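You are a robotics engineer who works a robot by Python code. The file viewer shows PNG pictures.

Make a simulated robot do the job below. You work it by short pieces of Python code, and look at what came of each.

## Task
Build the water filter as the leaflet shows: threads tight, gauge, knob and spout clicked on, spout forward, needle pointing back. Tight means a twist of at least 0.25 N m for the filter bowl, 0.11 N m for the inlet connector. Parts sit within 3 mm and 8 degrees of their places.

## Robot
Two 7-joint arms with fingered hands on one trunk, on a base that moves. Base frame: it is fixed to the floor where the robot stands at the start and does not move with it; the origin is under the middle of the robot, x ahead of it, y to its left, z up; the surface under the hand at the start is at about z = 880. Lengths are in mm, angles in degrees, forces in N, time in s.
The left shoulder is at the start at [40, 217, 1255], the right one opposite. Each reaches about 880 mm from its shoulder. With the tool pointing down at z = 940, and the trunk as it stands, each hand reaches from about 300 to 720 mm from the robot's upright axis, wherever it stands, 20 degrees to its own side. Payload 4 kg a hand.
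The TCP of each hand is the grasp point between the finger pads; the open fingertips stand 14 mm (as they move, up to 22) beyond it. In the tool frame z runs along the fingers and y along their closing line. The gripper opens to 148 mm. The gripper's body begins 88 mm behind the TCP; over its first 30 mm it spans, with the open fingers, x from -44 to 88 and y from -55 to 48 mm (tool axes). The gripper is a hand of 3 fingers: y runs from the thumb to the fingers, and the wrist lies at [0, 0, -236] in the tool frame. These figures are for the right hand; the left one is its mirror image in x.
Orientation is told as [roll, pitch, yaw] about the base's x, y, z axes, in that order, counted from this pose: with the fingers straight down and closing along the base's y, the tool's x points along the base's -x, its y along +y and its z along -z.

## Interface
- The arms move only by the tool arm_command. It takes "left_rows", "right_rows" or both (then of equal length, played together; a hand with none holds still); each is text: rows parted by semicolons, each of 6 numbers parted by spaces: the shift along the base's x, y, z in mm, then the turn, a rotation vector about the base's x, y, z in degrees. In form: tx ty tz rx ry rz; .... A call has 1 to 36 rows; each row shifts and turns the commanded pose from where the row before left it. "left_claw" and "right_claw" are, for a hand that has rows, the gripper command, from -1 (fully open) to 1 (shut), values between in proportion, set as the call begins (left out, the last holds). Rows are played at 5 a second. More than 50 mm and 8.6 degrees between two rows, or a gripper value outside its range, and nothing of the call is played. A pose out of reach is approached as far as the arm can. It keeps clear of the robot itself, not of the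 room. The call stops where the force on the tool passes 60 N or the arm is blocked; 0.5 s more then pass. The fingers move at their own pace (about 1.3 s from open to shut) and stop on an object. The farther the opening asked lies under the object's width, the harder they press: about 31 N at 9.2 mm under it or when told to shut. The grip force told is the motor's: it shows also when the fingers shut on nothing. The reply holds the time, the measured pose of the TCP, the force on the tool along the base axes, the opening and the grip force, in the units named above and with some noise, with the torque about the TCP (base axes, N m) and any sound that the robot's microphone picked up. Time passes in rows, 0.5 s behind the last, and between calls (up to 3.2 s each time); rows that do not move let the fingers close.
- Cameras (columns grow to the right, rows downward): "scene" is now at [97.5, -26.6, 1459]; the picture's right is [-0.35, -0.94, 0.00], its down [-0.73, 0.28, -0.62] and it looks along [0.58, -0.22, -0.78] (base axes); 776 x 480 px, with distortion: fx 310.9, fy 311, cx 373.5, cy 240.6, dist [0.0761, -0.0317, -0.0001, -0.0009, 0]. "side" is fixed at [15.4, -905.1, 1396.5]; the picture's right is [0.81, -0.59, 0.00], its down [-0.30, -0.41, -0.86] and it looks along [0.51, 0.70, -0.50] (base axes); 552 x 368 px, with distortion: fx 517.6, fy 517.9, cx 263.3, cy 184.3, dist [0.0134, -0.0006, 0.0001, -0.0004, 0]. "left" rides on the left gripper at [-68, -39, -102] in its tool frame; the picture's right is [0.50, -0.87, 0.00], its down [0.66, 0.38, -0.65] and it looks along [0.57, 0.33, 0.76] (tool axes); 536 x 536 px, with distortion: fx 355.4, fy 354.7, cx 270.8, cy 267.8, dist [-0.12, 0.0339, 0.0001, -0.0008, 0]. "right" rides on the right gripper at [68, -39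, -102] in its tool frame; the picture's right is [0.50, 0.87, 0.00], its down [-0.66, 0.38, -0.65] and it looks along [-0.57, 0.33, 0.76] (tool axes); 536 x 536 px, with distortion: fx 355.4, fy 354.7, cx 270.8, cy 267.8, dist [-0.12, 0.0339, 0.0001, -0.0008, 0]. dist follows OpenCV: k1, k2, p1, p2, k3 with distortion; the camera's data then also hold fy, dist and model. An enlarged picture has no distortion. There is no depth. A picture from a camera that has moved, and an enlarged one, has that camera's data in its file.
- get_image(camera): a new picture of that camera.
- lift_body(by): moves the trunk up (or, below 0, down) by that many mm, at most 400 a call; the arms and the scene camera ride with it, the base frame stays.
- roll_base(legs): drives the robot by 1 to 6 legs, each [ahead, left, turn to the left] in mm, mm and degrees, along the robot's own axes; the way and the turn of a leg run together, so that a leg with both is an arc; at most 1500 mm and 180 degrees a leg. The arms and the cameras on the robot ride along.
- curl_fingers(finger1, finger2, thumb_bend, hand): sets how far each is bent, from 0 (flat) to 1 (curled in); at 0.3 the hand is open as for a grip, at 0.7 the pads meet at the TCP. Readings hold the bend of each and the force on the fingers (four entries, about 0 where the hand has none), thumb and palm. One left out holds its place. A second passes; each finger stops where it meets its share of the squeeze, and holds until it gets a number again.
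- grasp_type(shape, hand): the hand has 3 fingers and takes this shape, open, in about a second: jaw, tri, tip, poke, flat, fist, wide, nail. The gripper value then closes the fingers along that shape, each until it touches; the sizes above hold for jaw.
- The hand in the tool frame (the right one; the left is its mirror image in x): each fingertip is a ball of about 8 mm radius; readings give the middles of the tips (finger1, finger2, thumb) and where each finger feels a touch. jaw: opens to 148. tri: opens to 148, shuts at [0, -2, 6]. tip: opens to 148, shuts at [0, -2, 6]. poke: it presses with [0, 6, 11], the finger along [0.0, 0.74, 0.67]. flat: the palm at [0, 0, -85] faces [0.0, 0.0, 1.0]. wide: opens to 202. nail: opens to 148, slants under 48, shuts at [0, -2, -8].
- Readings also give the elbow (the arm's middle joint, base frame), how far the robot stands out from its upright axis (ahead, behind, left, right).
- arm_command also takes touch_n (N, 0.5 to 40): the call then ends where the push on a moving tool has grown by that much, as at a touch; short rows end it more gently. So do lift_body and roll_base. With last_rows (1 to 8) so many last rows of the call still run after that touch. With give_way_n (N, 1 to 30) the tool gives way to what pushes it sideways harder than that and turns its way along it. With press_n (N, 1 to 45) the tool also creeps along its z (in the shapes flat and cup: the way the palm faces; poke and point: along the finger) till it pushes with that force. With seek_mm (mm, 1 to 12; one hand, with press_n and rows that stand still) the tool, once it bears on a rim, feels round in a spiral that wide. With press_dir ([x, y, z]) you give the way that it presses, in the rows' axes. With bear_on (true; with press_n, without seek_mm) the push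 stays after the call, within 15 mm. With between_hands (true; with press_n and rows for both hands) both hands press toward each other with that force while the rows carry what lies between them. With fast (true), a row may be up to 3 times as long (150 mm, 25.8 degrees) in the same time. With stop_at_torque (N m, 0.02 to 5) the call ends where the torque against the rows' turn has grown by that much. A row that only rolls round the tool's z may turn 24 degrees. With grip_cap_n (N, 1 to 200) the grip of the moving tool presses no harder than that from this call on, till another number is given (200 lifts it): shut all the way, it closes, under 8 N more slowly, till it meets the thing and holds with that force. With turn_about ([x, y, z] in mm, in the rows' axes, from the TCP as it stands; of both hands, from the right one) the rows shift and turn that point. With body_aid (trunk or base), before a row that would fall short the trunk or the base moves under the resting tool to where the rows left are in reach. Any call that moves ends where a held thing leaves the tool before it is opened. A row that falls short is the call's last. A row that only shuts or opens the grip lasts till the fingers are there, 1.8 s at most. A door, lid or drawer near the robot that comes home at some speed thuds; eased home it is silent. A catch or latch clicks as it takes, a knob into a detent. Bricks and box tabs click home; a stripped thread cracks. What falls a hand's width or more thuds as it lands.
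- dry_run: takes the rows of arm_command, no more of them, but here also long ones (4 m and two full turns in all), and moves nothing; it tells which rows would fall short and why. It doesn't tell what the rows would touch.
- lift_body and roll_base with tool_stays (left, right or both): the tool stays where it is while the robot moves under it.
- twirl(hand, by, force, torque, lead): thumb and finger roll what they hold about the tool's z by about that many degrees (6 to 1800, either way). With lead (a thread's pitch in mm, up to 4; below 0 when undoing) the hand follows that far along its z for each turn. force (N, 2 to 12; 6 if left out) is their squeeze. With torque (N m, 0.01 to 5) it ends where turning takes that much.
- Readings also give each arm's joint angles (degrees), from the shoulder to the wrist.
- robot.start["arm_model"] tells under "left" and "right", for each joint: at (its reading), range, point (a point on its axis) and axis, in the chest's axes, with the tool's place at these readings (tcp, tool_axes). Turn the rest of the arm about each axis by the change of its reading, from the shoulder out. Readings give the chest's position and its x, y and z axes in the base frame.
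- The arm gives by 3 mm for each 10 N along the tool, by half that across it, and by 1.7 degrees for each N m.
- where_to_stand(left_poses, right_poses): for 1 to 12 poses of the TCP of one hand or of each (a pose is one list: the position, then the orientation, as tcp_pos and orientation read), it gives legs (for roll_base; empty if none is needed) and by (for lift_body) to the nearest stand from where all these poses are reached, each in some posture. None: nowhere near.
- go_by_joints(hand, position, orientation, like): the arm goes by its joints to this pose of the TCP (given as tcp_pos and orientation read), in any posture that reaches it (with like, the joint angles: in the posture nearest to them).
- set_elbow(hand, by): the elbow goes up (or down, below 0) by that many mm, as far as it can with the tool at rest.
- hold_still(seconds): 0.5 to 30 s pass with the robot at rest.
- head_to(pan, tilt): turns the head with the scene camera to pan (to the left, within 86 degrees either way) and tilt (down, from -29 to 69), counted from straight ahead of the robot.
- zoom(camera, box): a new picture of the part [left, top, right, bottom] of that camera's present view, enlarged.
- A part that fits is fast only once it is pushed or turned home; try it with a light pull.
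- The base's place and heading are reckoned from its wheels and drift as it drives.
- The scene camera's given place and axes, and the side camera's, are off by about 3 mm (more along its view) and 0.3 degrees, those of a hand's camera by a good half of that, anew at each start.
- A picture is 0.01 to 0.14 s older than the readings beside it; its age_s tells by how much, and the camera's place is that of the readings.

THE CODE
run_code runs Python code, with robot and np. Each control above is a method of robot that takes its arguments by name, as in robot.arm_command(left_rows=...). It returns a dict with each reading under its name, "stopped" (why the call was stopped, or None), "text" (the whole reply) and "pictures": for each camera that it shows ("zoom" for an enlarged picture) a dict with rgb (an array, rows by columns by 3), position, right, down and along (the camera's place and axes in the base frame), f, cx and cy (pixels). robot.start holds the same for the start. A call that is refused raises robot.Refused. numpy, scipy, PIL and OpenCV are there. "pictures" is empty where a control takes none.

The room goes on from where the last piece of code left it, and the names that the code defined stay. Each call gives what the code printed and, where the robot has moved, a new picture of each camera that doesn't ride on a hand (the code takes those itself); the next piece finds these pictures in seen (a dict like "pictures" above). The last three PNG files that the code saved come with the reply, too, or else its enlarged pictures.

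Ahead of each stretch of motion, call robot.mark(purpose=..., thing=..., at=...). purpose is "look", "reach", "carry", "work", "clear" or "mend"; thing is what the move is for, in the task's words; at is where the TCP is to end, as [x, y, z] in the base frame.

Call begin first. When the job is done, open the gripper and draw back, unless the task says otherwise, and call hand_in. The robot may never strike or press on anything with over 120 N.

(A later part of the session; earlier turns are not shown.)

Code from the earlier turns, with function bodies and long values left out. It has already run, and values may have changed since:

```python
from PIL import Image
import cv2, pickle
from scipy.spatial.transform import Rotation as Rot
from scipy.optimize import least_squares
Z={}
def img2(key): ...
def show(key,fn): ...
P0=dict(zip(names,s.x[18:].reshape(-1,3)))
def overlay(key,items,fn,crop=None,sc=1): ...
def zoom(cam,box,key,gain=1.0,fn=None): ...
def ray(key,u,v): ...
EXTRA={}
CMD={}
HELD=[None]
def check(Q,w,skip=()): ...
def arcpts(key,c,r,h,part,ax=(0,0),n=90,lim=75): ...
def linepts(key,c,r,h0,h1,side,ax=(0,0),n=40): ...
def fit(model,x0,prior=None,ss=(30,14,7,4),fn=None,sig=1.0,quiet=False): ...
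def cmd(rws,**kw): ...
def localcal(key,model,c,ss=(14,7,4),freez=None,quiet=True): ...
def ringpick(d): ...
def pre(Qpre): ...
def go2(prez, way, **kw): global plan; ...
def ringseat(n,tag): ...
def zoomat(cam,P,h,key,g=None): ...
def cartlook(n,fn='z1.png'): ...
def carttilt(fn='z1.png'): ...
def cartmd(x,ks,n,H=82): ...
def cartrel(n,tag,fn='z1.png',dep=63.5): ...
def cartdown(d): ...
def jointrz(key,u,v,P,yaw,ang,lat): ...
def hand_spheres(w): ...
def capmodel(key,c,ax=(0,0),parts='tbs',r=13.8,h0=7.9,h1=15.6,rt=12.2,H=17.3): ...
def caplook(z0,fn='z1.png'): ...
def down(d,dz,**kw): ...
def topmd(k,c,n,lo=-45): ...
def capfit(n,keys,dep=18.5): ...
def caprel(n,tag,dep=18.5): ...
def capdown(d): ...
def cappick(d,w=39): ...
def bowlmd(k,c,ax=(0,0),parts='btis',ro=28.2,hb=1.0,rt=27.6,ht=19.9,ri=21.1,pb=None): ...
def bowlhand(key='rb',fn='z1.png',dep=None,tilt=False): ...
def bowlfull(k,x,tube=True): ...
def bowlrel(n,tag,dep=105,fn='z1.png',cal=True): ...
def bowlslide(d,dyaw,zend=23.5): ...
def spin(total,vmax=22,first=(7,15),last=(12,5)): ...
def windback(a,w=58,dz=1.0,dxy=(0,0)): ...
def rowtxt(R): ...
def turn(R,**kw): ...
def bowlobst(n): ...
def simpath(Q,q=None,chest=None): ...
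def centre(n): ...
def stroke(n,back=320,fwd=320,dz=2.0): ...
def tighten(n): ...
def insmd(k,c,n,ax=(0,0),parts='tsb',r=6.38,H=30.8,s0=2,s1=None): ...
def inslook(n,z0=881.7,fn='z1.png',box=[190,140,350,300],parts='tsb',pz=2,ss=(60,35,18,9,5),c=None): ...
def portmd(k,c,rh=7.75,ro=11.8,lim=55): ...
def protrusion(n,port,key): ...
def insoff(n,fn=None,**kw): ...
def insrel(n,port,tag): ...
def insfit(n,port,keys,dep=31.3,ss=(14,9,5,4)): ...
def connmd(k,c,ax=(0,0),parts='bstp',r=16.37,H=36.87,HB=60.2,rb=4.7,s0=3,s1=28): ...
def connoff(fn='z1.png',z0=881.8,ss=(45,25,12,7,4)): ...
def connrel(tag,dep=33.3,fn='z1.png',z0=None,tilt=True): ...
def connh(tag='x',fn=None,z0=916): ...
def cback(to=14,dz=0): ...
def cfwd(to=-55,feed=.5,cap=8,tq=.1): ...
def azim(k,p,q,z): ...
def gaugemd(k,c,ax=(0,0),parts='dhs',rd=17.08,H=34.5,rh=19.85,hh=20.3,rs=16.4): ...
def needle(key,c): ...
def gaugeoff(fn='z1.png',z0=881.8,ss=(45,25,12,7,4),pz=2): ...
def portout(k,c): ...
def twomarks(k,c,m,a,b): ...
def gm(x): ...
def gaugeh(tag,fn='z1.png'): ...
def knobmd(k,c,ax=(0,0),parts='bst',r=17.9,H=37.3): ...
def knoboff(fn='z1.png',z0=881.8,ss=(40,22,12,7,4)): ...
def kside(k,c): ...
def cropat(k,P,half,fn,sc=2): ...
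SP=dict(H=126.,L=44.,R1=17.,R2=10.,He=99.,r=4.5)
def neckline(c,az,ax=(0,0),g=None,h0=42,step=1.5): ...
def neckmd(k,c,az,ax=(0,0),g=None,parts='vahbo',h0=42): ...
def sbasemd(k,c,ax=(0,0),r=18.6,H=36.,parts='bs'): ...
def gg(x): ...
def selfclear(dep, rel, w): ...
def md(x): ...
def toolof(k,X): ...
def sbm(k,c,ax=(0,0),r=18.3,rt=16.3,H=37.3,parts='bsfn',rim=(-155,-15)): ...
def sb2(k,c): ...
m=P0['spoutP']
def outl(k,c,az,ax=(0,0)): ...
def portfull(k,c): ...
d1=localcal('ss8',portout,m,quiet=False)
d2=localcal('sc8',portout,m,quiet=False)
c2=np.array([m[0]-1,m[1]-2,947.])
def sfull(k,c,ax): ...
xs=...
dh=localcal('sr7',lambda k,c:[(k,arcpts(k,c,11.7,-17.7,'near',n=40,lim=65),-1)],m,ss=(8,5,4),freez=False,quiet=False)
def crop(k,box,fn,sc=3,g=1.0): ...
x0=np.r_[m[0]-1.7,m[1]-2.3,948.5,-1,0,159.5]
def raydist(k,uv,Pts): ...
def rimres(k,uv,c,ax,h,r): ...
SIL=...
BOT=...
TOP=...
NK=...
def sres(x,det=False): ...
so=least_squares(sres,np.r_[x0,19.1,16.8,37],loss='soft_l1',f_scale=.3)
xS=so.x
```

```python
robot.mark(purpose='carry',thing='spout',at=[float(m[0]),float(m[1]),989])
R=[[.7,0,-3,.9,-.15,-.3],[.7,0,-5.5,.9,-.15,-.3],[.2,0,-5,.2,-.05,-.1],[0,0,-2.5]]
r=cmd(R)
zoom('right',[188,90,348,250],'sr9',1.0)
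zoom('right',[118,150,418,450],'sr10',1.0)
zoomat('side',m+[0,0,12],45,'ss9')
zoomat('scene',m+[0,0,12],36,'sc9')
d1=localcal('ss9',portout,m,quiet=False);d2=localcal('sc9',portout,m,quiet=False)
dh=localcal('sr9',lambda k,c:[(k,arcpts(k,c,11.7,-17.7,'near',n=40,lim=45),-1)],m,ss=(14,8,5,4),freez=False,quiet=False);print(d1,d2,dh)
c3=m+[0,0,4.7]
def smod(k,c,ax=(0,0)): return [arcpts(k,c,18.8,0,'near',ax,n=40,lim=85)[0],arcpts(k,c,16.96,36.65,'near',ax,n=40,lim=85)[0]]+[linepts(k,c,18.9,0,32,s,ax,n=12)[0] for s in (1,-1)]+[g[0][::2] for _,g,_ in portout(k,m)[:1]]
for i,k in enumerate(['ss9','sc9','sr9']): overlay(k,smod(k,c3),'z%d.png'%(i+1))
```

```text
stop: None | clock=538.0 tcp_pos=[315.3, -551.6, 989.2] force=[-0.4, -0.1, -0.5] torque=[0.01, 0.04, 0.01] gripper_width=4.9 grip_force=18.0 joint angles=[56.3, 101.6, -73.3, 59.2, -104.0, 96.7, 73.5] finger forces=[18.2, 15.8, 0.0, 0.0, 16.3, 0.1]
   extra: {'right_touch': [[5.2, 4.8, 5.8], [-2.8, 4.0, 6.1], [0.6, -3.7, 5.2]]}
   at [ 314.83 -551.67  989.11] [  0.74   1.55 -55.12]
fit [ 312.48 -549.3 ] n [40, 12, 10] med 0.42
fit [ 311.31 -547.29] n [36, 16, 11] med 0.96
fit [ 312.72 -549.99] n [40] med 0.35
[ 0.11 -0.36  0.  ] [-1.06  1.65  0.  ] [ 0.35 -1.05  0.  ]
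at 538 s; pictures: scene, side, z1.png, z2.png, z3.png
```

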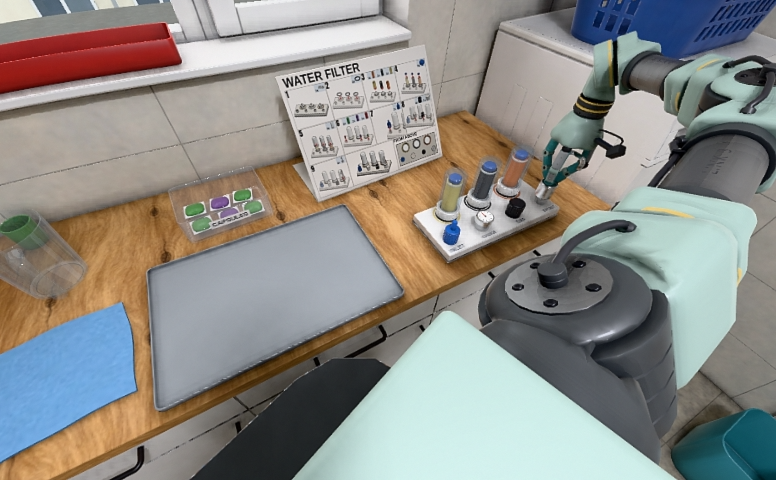

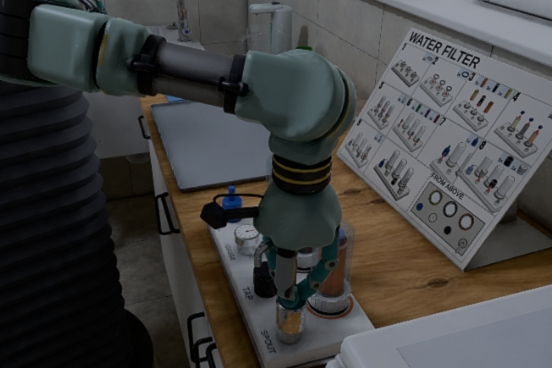

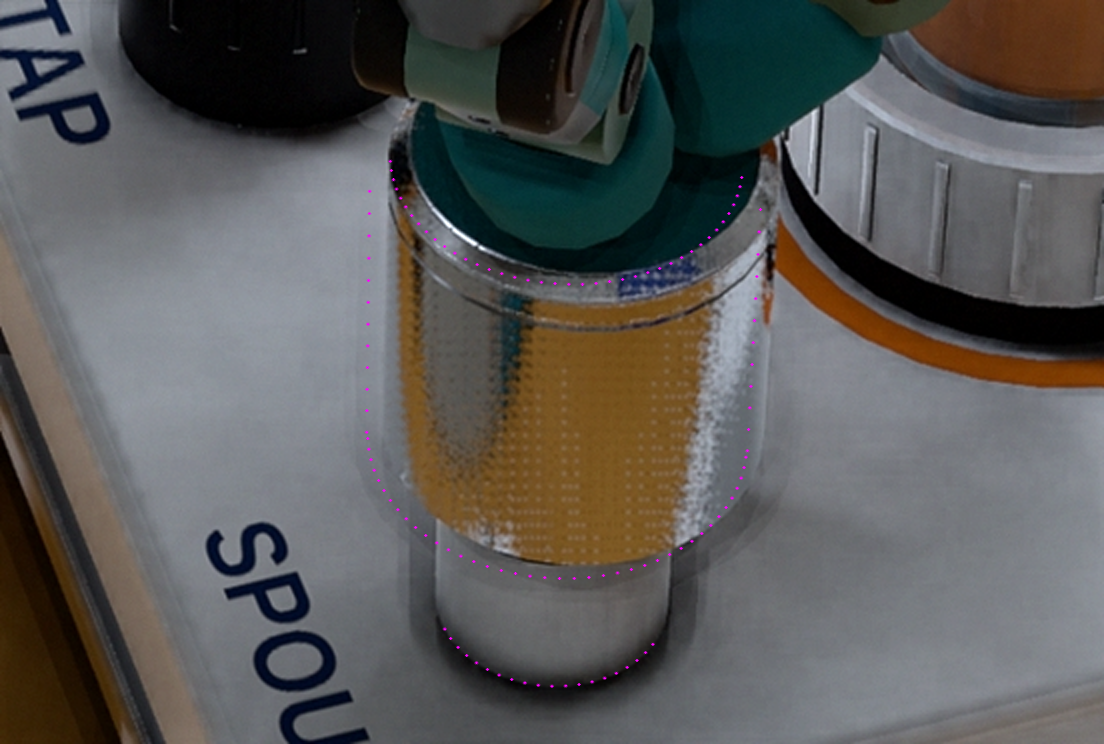

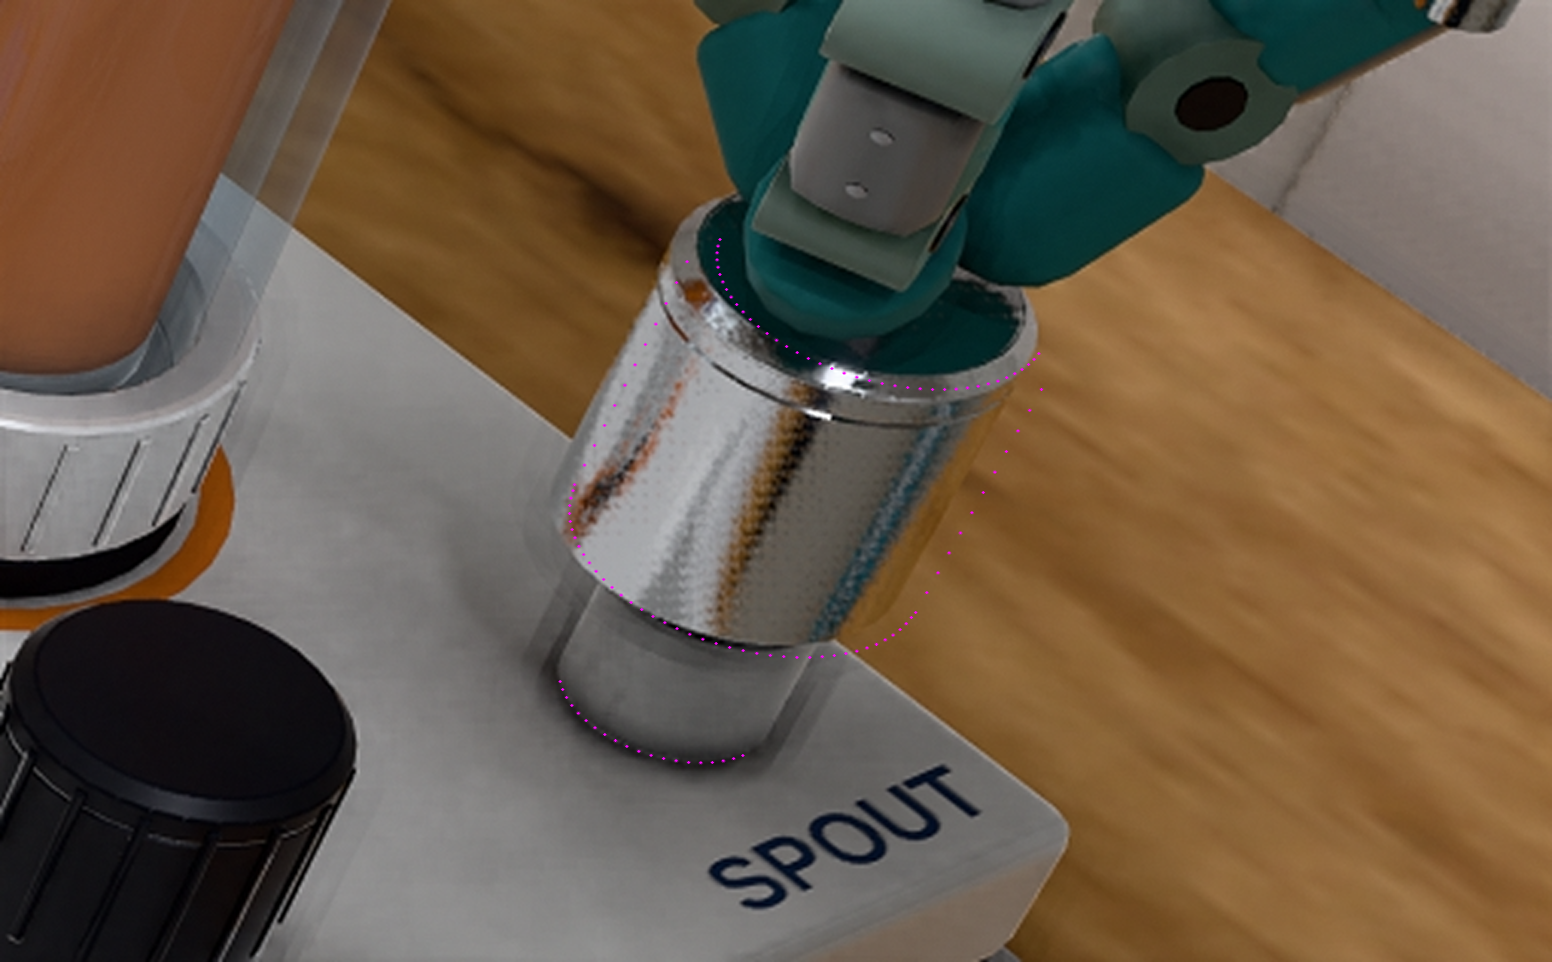

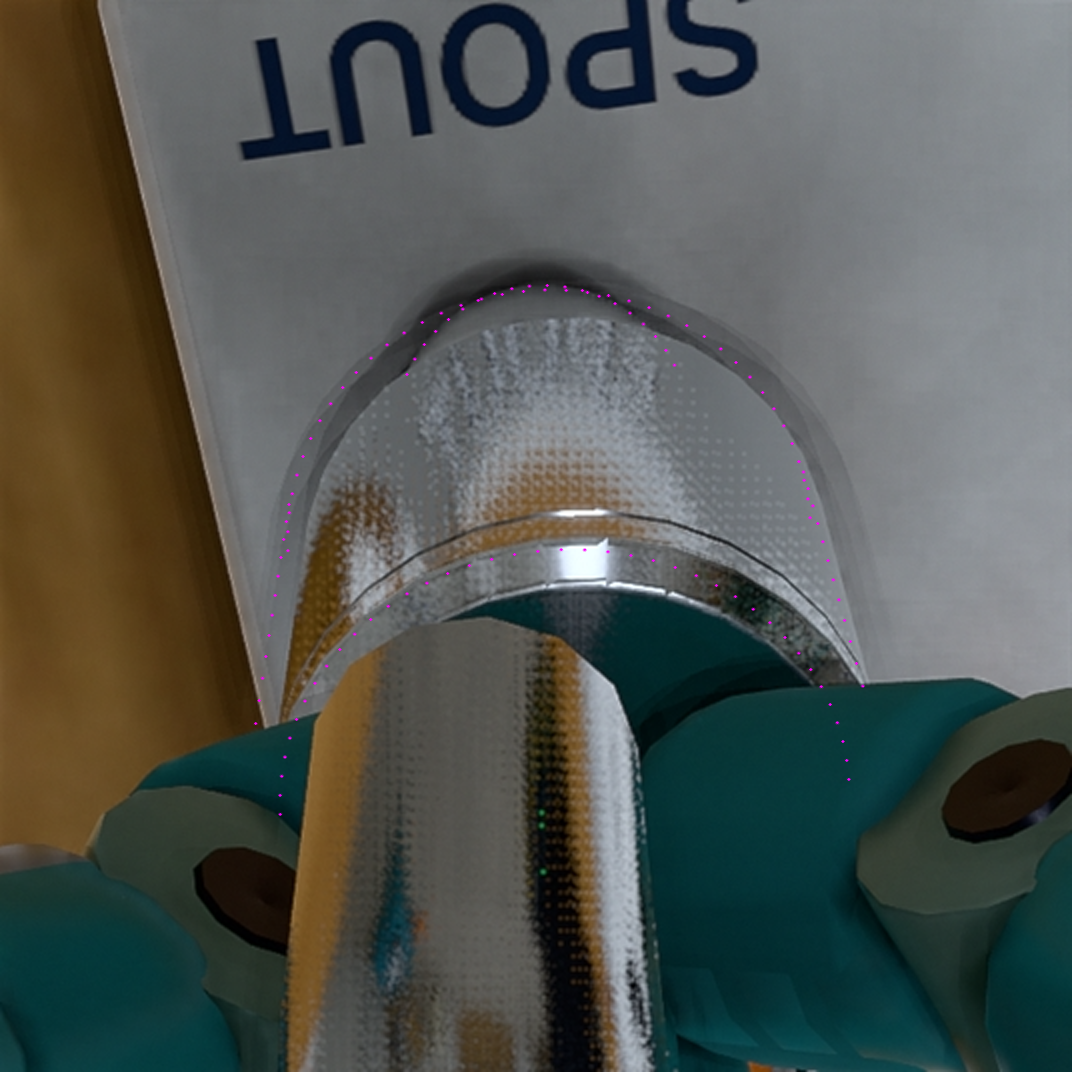

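```python
def port2(k,c): return [(k,arcpts(k,c,11.7,-17.7,'near',n=40,lim=65),-1)]+[(k,linepts(k,c,11.6,-15,-8,s,n=16),None) for s in (1,-1)]
print(localcal('sc9',port2,m,ss=(10,7,4),quiet=False),localcal('ss9',port2,m,ss=(10,7,4),quiet=False))
Z['sr10']['shot']='Lsr10';Z['sr10']['loc']=Z['sr9']['loc']
SIL={'ss9':[(389,180),(388,300),(780,200),(773,300),(769,420)],'sc9':[(655,290),(578,440),(1020,380),(900,595)],'sr9':[(303,540),(283,705),(858,660)]}
BOT={'ss9':[(440,522),(500,552),(590,564),(670,552),(720,523)],'sc9':[(570,552),(620,597),(700,635),(780,646),(840,638)],'sr9':[(565,318),(420,368),(725,366),(330,465),(805,482)]}
TOP={'sr9':[(590,591),(720,620),(800,668)],'ss9':[(590,273),(480,250),(690,256),(420,195),(750,205)],'sc9':[(860,372),(760,335),(960,370),(698,255),(1022,320)]}
NK={'sr9':[(313,750),(292,900),(287,1040),(640,790),(660,1040)]}
def sres2(x,det=False): return sres(np.r_[x,xS[6:]],det) if det else np.r_[sres(np.r_[x,xS[6:]]),x[3:5]*.3]
so=least_squares(sres2,np.r_[m+[2,0,4.7],0,0,161],loss='soft_l1',f_scale=.3);xT=so.x
print('offset',xT[:3]-m,'tilt',xT[3:5],'az',xT[5]);print({k:np.round(v,1).tolist() for k,v in sres2(xT,True).items()})
for i,k in enumerate(['ss9','sc9']): overlay(k,smod(k,xT[:3],xT[3:5]),'z%d.png'%(i+1))
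overlay('sr10',[g[0] for _,g,_ in neckmd('sr10',xT[:3],xT[5],xT[3:5])],'z3.png')
```

```text
fit [ 311.58 -547.3 ] n [36, 16, 16] med 0.73
fit [ 312.43 -549.25] n [40, 14, 16] med 0.83
[-0.79  1.64  0.  ] [ 0.06 -0.31  0.  ]
offset [ 2.2  -0.03  4.63] tilt [0.25 0.1 ] az 161.69643295382411
{'sss9': [0.1, -0.0, 0.3, 0.3, 0.6], 'ssc9': [-0.7, -0.5, 0.4, 0.4], 'ssr9': [0.1, -0.1, 0.2], 'bss9': [-0.1, -0.3, -0.5, 0.0, 0.1], 'bsc9': [-0.1, -0.1, 0.3, 0.0, 0.0], 'bsr9': [0.2, -0.3, 0.4, -0.2, -0.0], 'tsr9': [-0.3, -0.2, 0.3], 'tss9': [-0.4, 0.2, 0.1, 0.2, 0.2], 'tsc9': [0.1, 0.4, -0.5, -0.2, -0.3], 'nsr9': [0.1, 0.2, -0.1, 0.2, -0.5]}
at 538 s; pictures: z1.png, z2.png, z3.png
```

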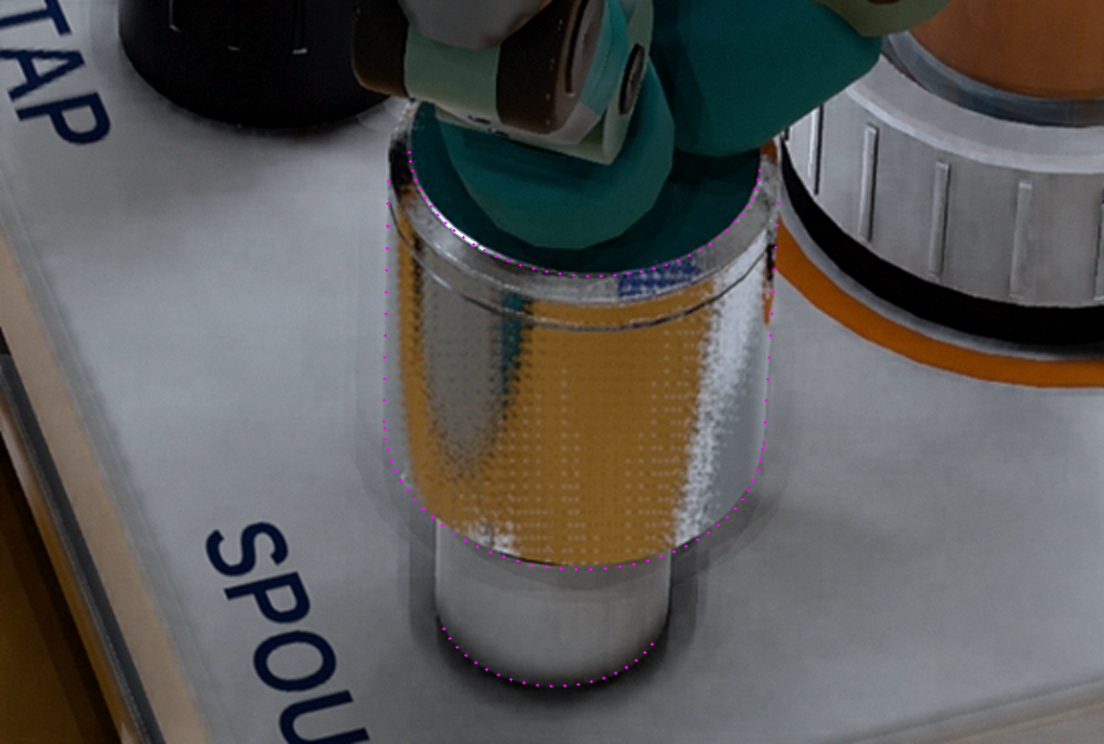

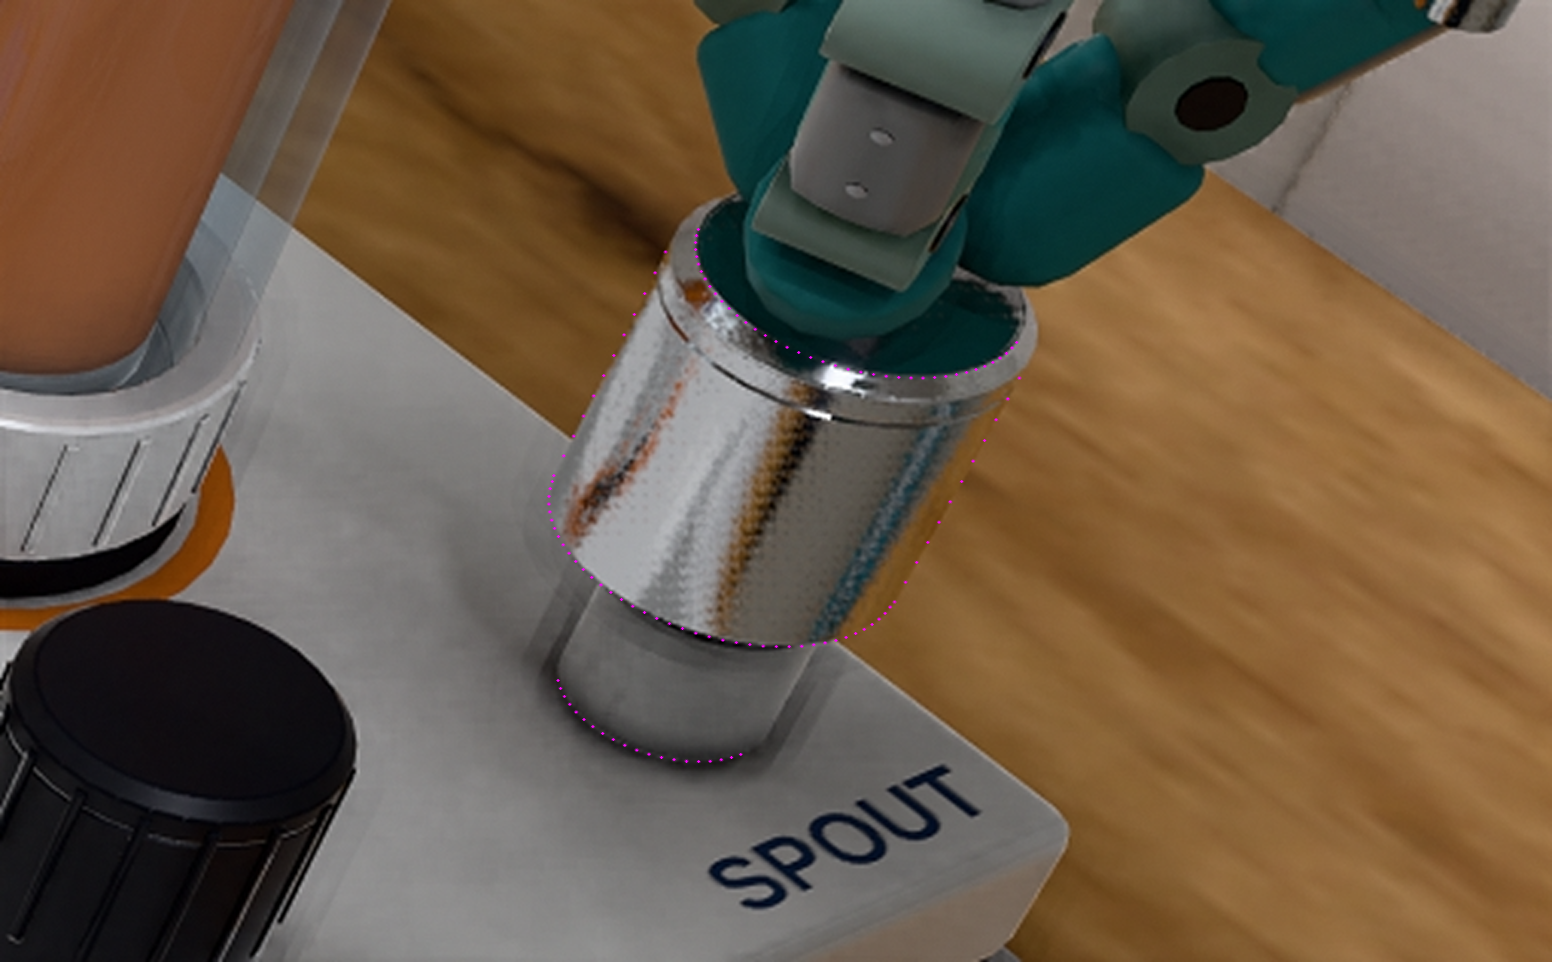

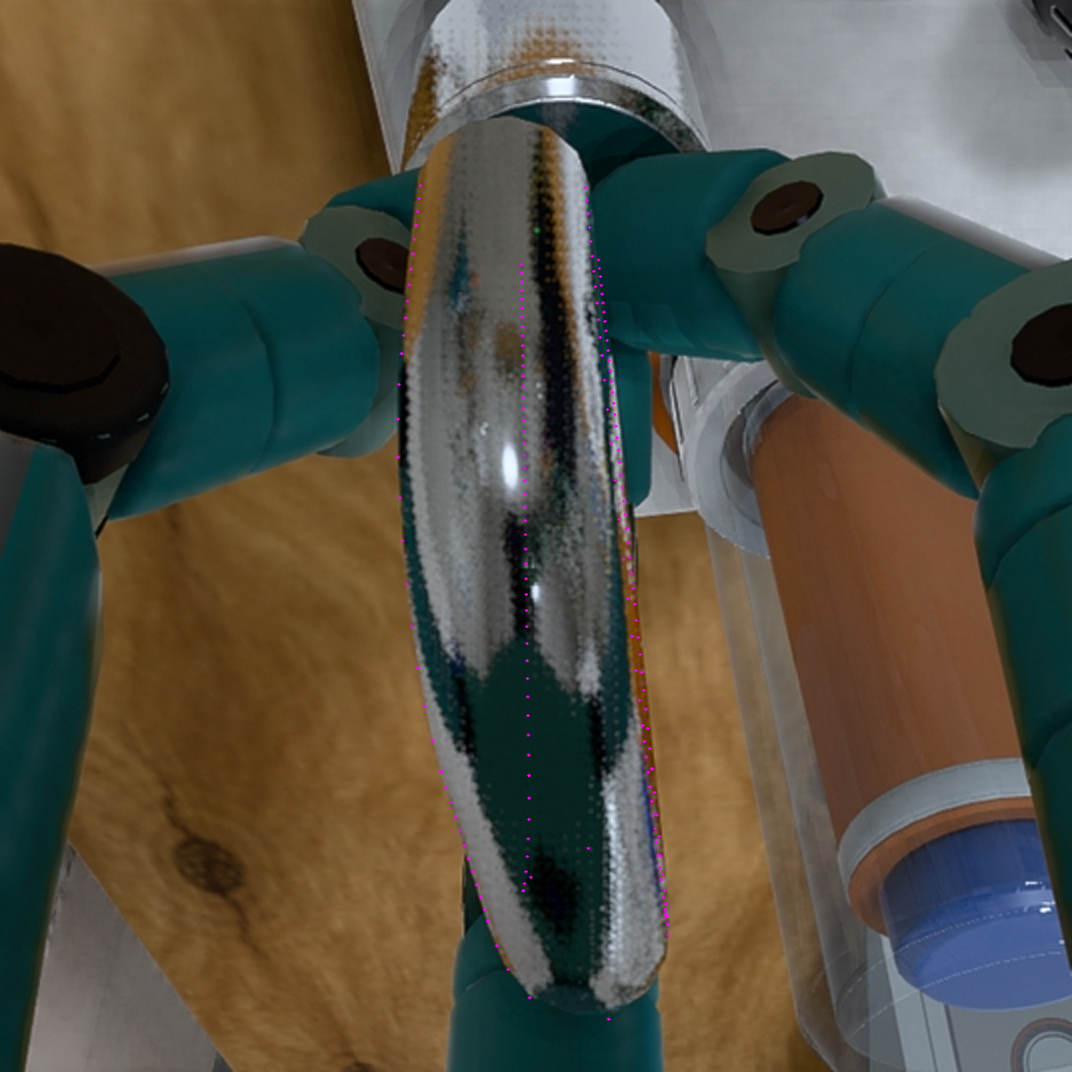

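```python
robot.mark(purpose='work',thing='spout',at=[float(m[0]),float(m[1]),966])
R=[[-1.5,0,-.8,0,0,.3],[-.7,0,-1.4,0,0,.2],[0,0,-2.0],[0,0,-2.4]]+[[0,0,-2.6]]*4+[[0,0,-2.2]]*1+[[0,0,-1.8]]*2+[[0,0,-1.0]]
print(sum(r[2] for r in R))
r=cmd(R,touch_n=5)
zoom('right',[118,60,418,360],'sr11',1.0)
zoomat('side',m+[0,0,0],45,'ss11')
zoomat('scene',m+[0,0,0],36,'sc11')
```

```text
-23.8
stop: None | clock=540.7 tcp_pos=[313.4, -550.2, 966.7] force=[-0.7, -1.3, 2.3] torque=[-0.03, 0.0, -0.02] gripper_width=4.9 grip_force=17.9 joint angles=[56.8, 101.1, -78.3, 59.6, -99.6, 91.4, 74.9] finger forces=[18.6, 16.1, 0.1, 0.1, 17.2, 0.1]
   extra: {'right_touch': [[5.4, 3.7, 4.8], [-2.9, 2.9, 6.5], [1.7, -2.9, 5.3]]}
   at [ 313.   -549.77  967.41] [  0.74   1.47 -54.79]
at 541 s; pictures: scene, side, 1285_zoom.png, 1287_zoom.png, 1289_zoom.png
```

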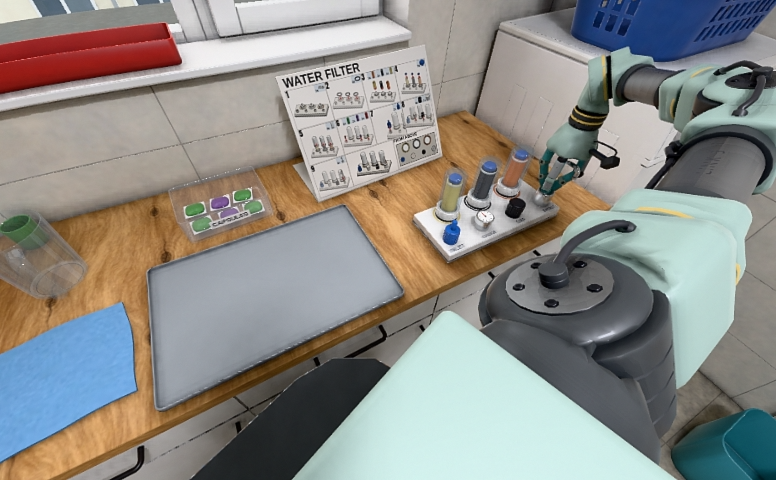

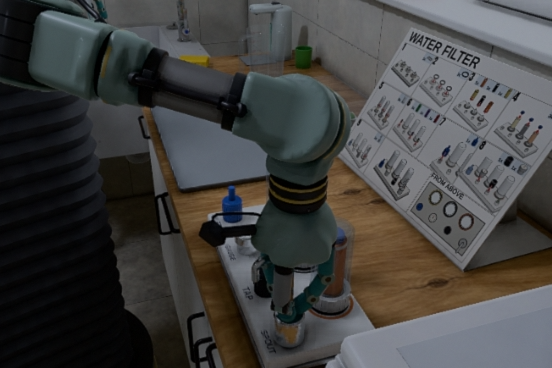

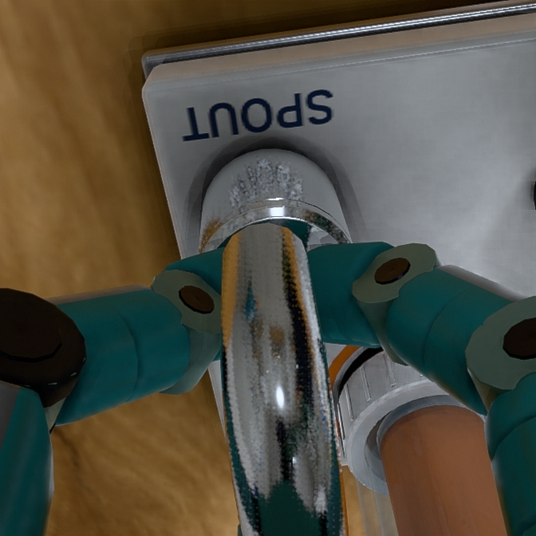

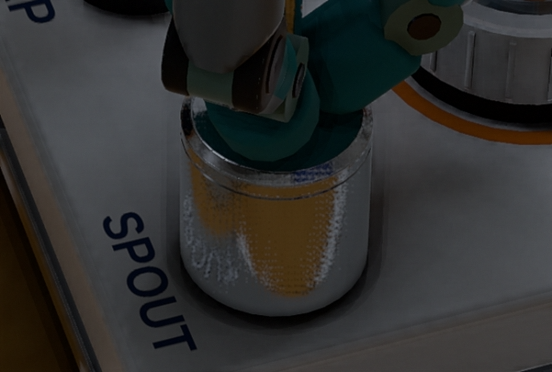

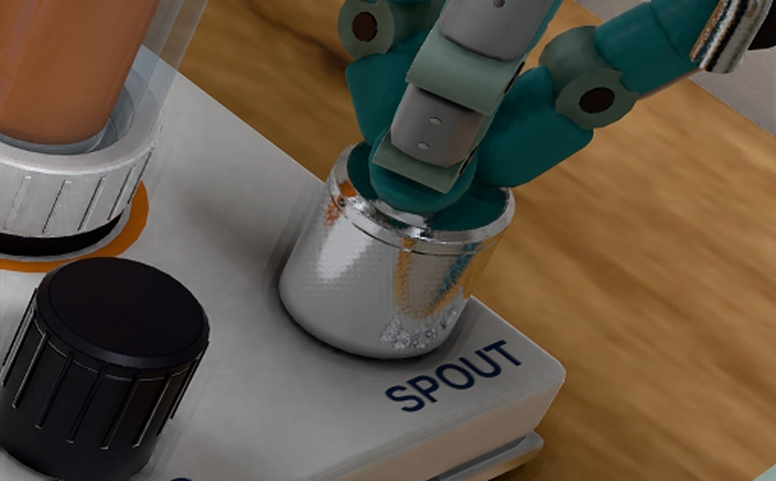

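```python
robot.mark(purpose='work',thing='spout',at=[float(m[0]),float(m[1]),965])
r=cmd([[0,0,-.8]]*5,touch_n=7)
zoom('right',[118,60,418,360],'sr12',1.0)
zoomat('side',m+[0,0,0],45,'ss12')
zoomat('scene',m+[0,0,0],36,'sc12')
for k in ('ss11','ss12'):
    Z[k]['shot']='L'+k;Z[k]['loc']=Z['ss9']['loc']
    x=fit(lambda x:[(k,arcpts(k,[m[0],m[1],x[0]],18.8,.2,'near',n=50,lim=60),-1)],[911.5],ss=(14,7,4));print(k,x)
```

```text
stop: stopped in row 5 (right hand): the force on the tool changed by as much as was asked; the commanded pose now lies on the row's line, as far along as the tool got | clock=542.5 tcp_pos=[312.7, -551.5, 967.1] force=[1.9, -2.8, 1.8] torque=[-0.03, -0.06, 0.0] gripper_width=5.0 grip_force=17.9 joint angles=[56.8, 101.3, -78.5, 59.8, -99.2, 90.9, 75.0] finger forces=[18.4, 16.6, 0.1, 0.1, 16.8, 0.1]
   extra: {'right_touch': [[4.1, 3.5, 5.1], [-3.0, 2.7, 5.6], [0.8, -3.2, 4.5]], 'heard': 'snap', 'stopped in row 5 (right hand)': "the force on the tool changed by as much as was asked; the commanded pose now lies on the row's line, as far along as the tool got"}
   at [ 312.19 -551.36  967.11] [  0.84   1.26 -54.77]
fit [912.1] n [48] med 1.68
ss11 [912.1]
fit [910.66] n [50] med 0.43
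ss12 [910.66]
at 542 s; pictures: scene, side, 1294_zoom.png, 1296_zoom.png, 1298_zoom.png
```

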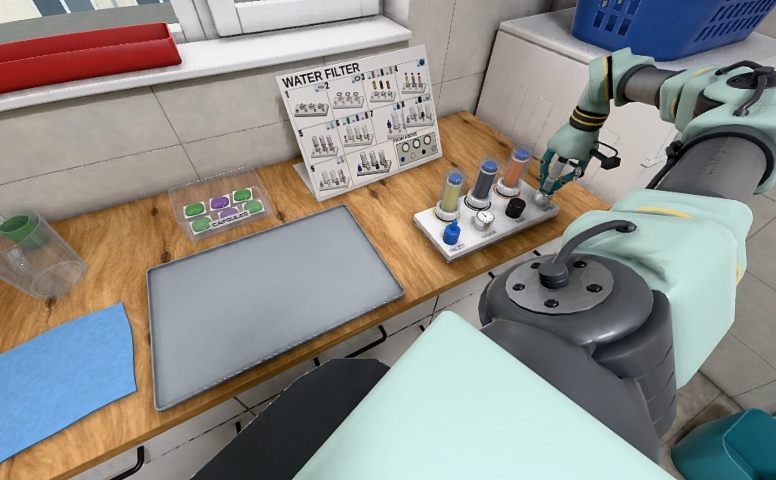

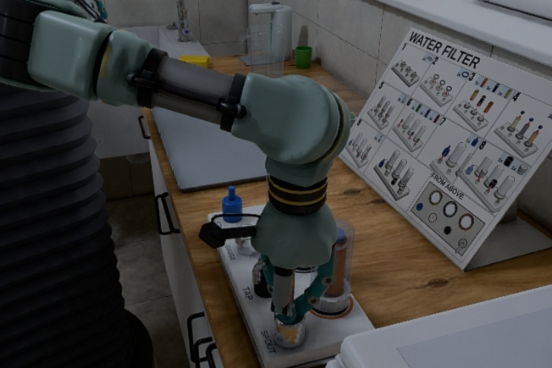

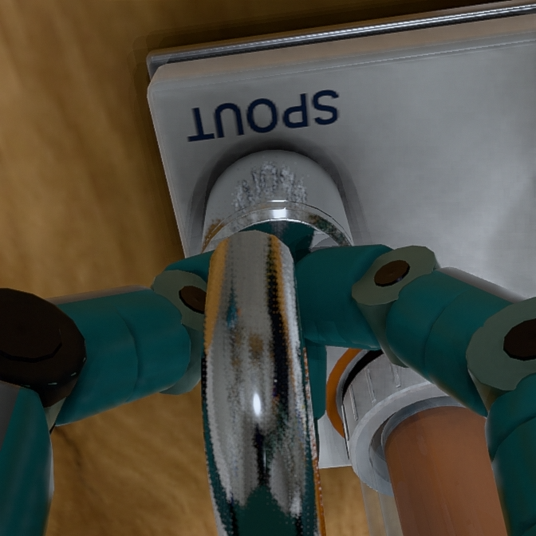

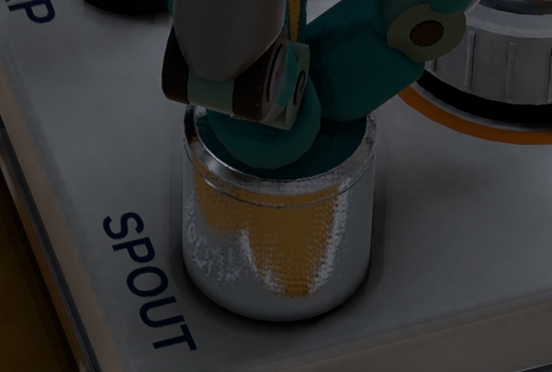

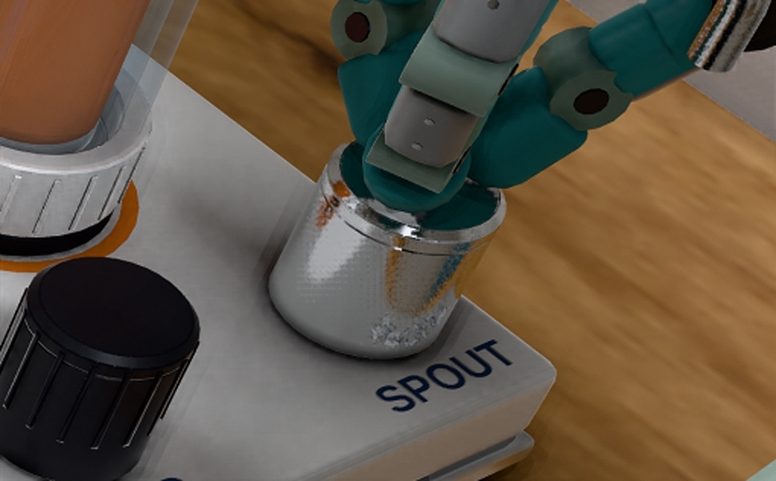

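```python
robot.mark(purpose='work',thing='spout',at=[float(m[0]),float(m[1]),969])
r=cmd([[0,0,.7]]*6,touch_n=3)
zoom('right',[118,60,418,360],'sr13',1.0)
zoom('right',[118,150,418,450],'sr14',1.0)
zoomat('side',m+[0,0,0],45,'ss13')
k='ss13';Z[k]['shot']='L'+k;Z[k]['loc']=Z['ss9']['loc']
x=fit(lambda x:[(k,arcpts(k,[m[0],m[1],x[0]],18.8,.2,'near',n=50,lim=60),-1)],[911.5],ss=(14,7,4));print(k,x)
cH=np.array([m[0],m[1],910.8])
print(localcal('sr13',lambda k,c:[(k,arcpts(k,c,18.8,.2,'near',n=50,lim=65),-1)],cH,ss=(14,8,5,4),freez=False,quiet=False))
Z['sr14']['shot']='Lsr14';Z['sr14']['loc']=Z['sr13']['loc']
overlay('sr14',[g[0] for _,g,_ in neckmd('sr14',cH,161.8)],'z1.png');show('ss13','z2.png')
```

```text
stop: stopped in row 6 (right hand): the force on the tool changed by as much as was asked; the commanded pose now lies on the row's line, as far along as the tool got | clock=544.2 tcp_pos=[312.7, -551.6, 967.3] force=[1.3, 0.2, -2.1] torque=[-0.01, -0.04, 0.0] gripper_width=4.9 grip_force=18.4 joint angles=[56.6, 101.3, -78.4, 59.7, -99.2, 90.9, 74.9] finger forces=[18.7, 16.1, 0.0, 0.1, 16.2, 0.0]
   extra: {'right_touch': [[2.8, 3.9, 4.7], [-2.8, 3.4, 6.3], [-0.1, -2.9, 4.6]], 'stopped in row 6 (right hand)': "the force on the tool changed by as much as was asked; the commanded pose now lies on the row's line, as far along as the tool got"}
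   at [ 312.2  -551.46  967.34] [  0.83   1.3  -54.8 ]
fit [910.66] n [50] med 0.45
ss13 [910.66]
fit [ 313.07 -550.05] n [50] med 0.26
[ 0.7  -1.11  0.  ]
at 544 s; pictures: scene, side, z1.png, z2.png
```

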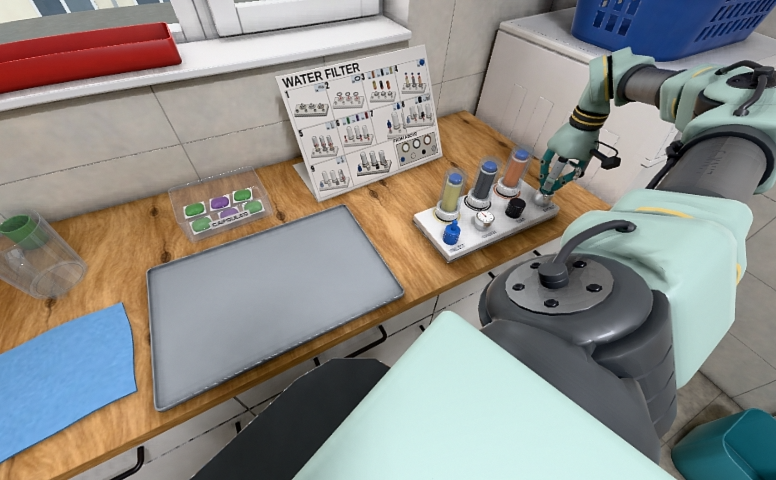

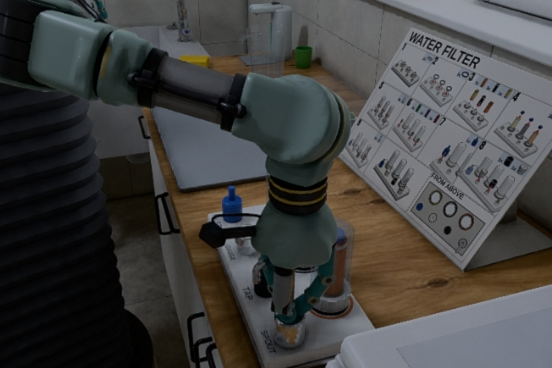

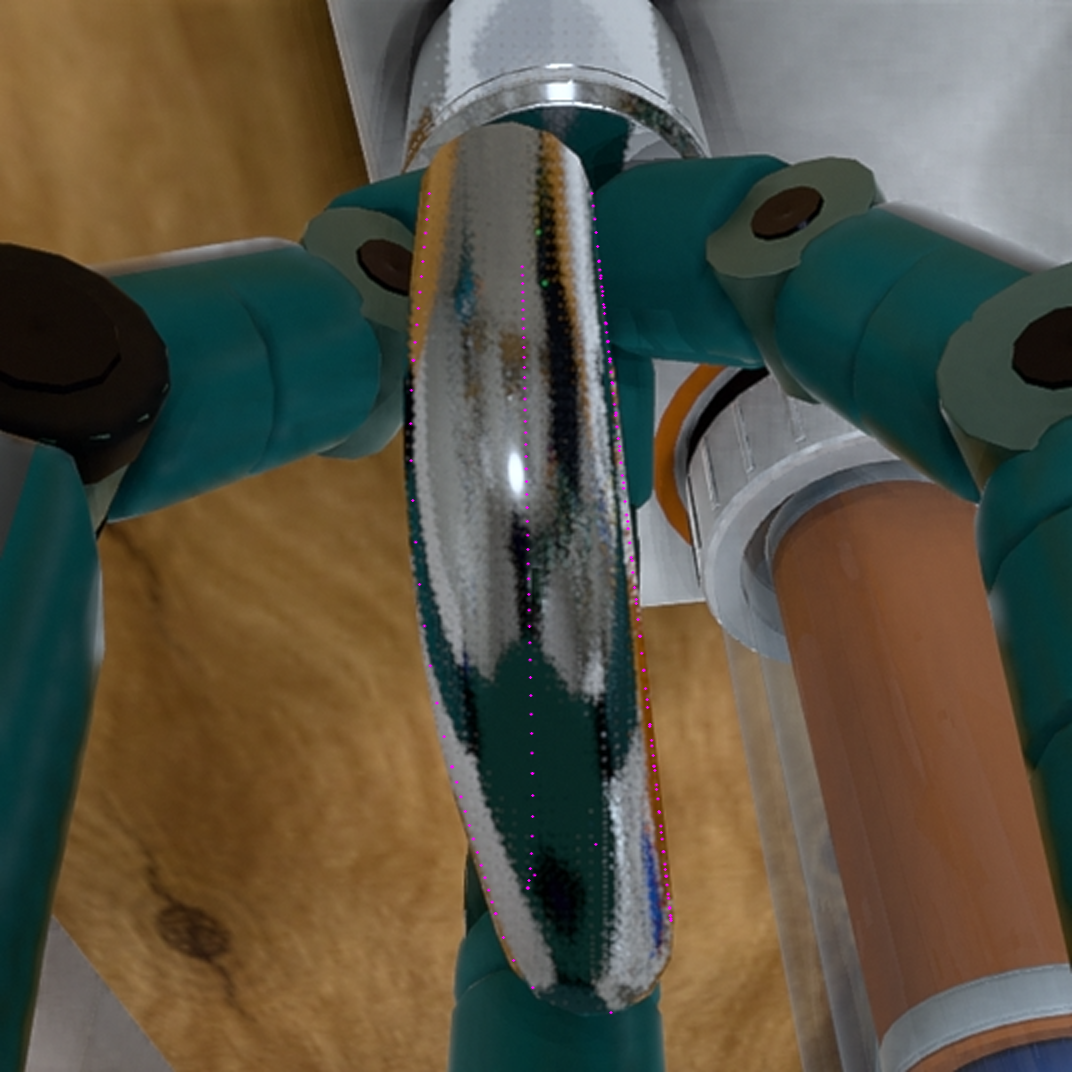

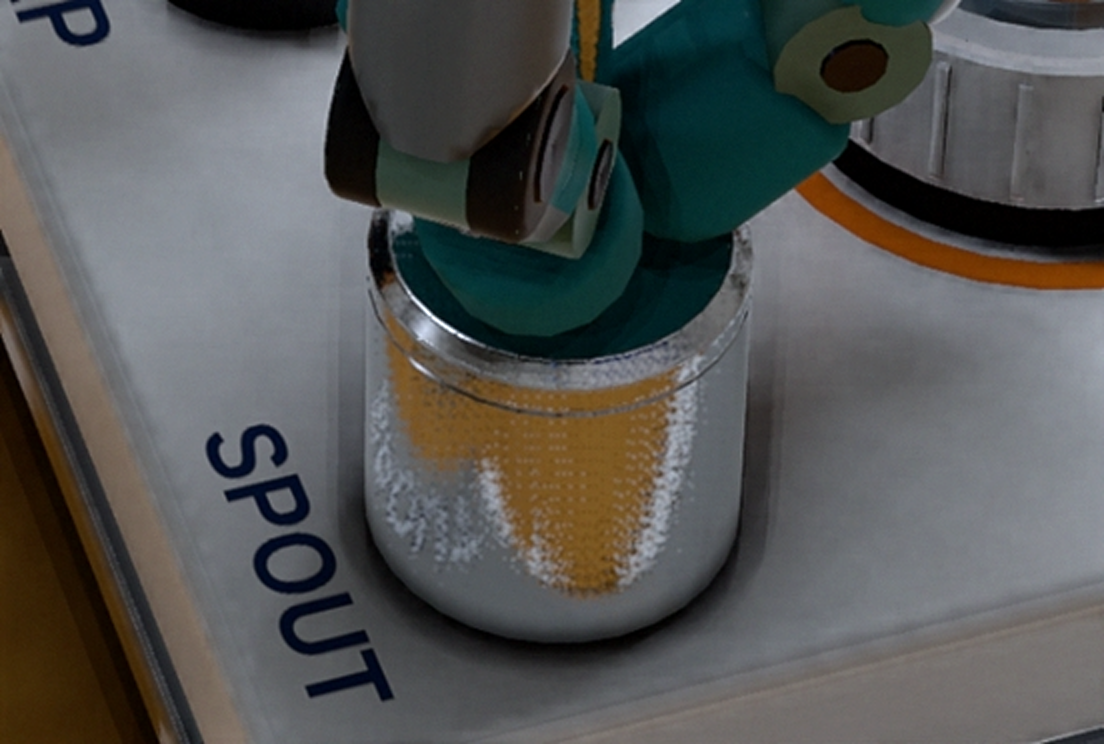

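```python
HELD[0]=None
dirS=np.array([np.cos(np.radians(161.8)),np.sin(np.radians(161.8)),0])
EXTRA['spoutI']=[(m.copy(),19,948)]+[(m+dirS*t,4.4,1040.6) for t in np.linspace(0,42,12)]
P=CMD['p'];CMD['yaw']=-54.8
way=[[P[0]+.2,P[1]+1.2,990,-54.8],[P[0]+.2,P[1]+2,1105,-54.8],[275,-430,1160,-54.8]]
kw=dict(blend=[5,(30,50)],skip=('spoutP','grnI'),v=36,acc=12)
Q=go2([0,1],way,w=48,test=True,**kw);print(np.round(Q))
if check(Q,48,kw['skip'])[0]>5:
    robot.mark(purpose='clear',thing='spout',at=[275,-430,1160])
    r=go2([0,1],way,w=48,**kw)
    mid=(P0['mK']+P0['tap'])/2+[0,25,45]
    zoomat('side',mid,165,'fs');zoomat('scene',mid,100,'fc')
    show('fs','z1.png');show('fc','z2.png')
```

```text
rows 13 clear (8.2, 'spoutI', array([ 312., -551.,  967.,  -55.])) every row is in reach
[[ 312. -551.  967.  -55.]
 [ 312. -551.  967.  -55.]
 [ 312. -551.  968.  -55.]
 [ 312. -551.  977.  -55.]
 [ 312. -550.  998.  -55.]
 [ 312. -550. 1030.  -55.]
 [ 312. -550. 1064.  -55.]
 [ 310. -542. 1097.  -55.]
 [ 302. -517. 1119.  -55.]
 [ 293. -487. 1134.  -55.]
 [ 285. -462. 1145.  -55.]
 [ 279. -444. 1153.  -55.]
 [ 276. -434. 1158.  -55.]
 [ 275. -430. 1160.  -55.]]
rows 13 clear (8.2, 'spoutI', array([ 312., -551.,  967.,  -55.])) every row is in reach
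stop: None | clock=548.7 tcp_pos=[274.5, -429.0, 1160.3] force=[0.5, -0.5, 0.0] torque=[0.01, 0.03, 0.01] gripper_width=46.9 grip_force=0.1 joint angles=[55.8, 122.4, -51.3, 93.6, -111.8, 121.3, 82.3] finger forces=[0.0, 0.0, 0.1, 0.1, 0.0, 0.0]
   est [ 274.67 -429.59 1160.16] aim [ 275.  -430.  1160.   -54.8] [  0.85   1.38 -54.86]
at 549 s; pictures: scene, side, z1.png, z2.png
```

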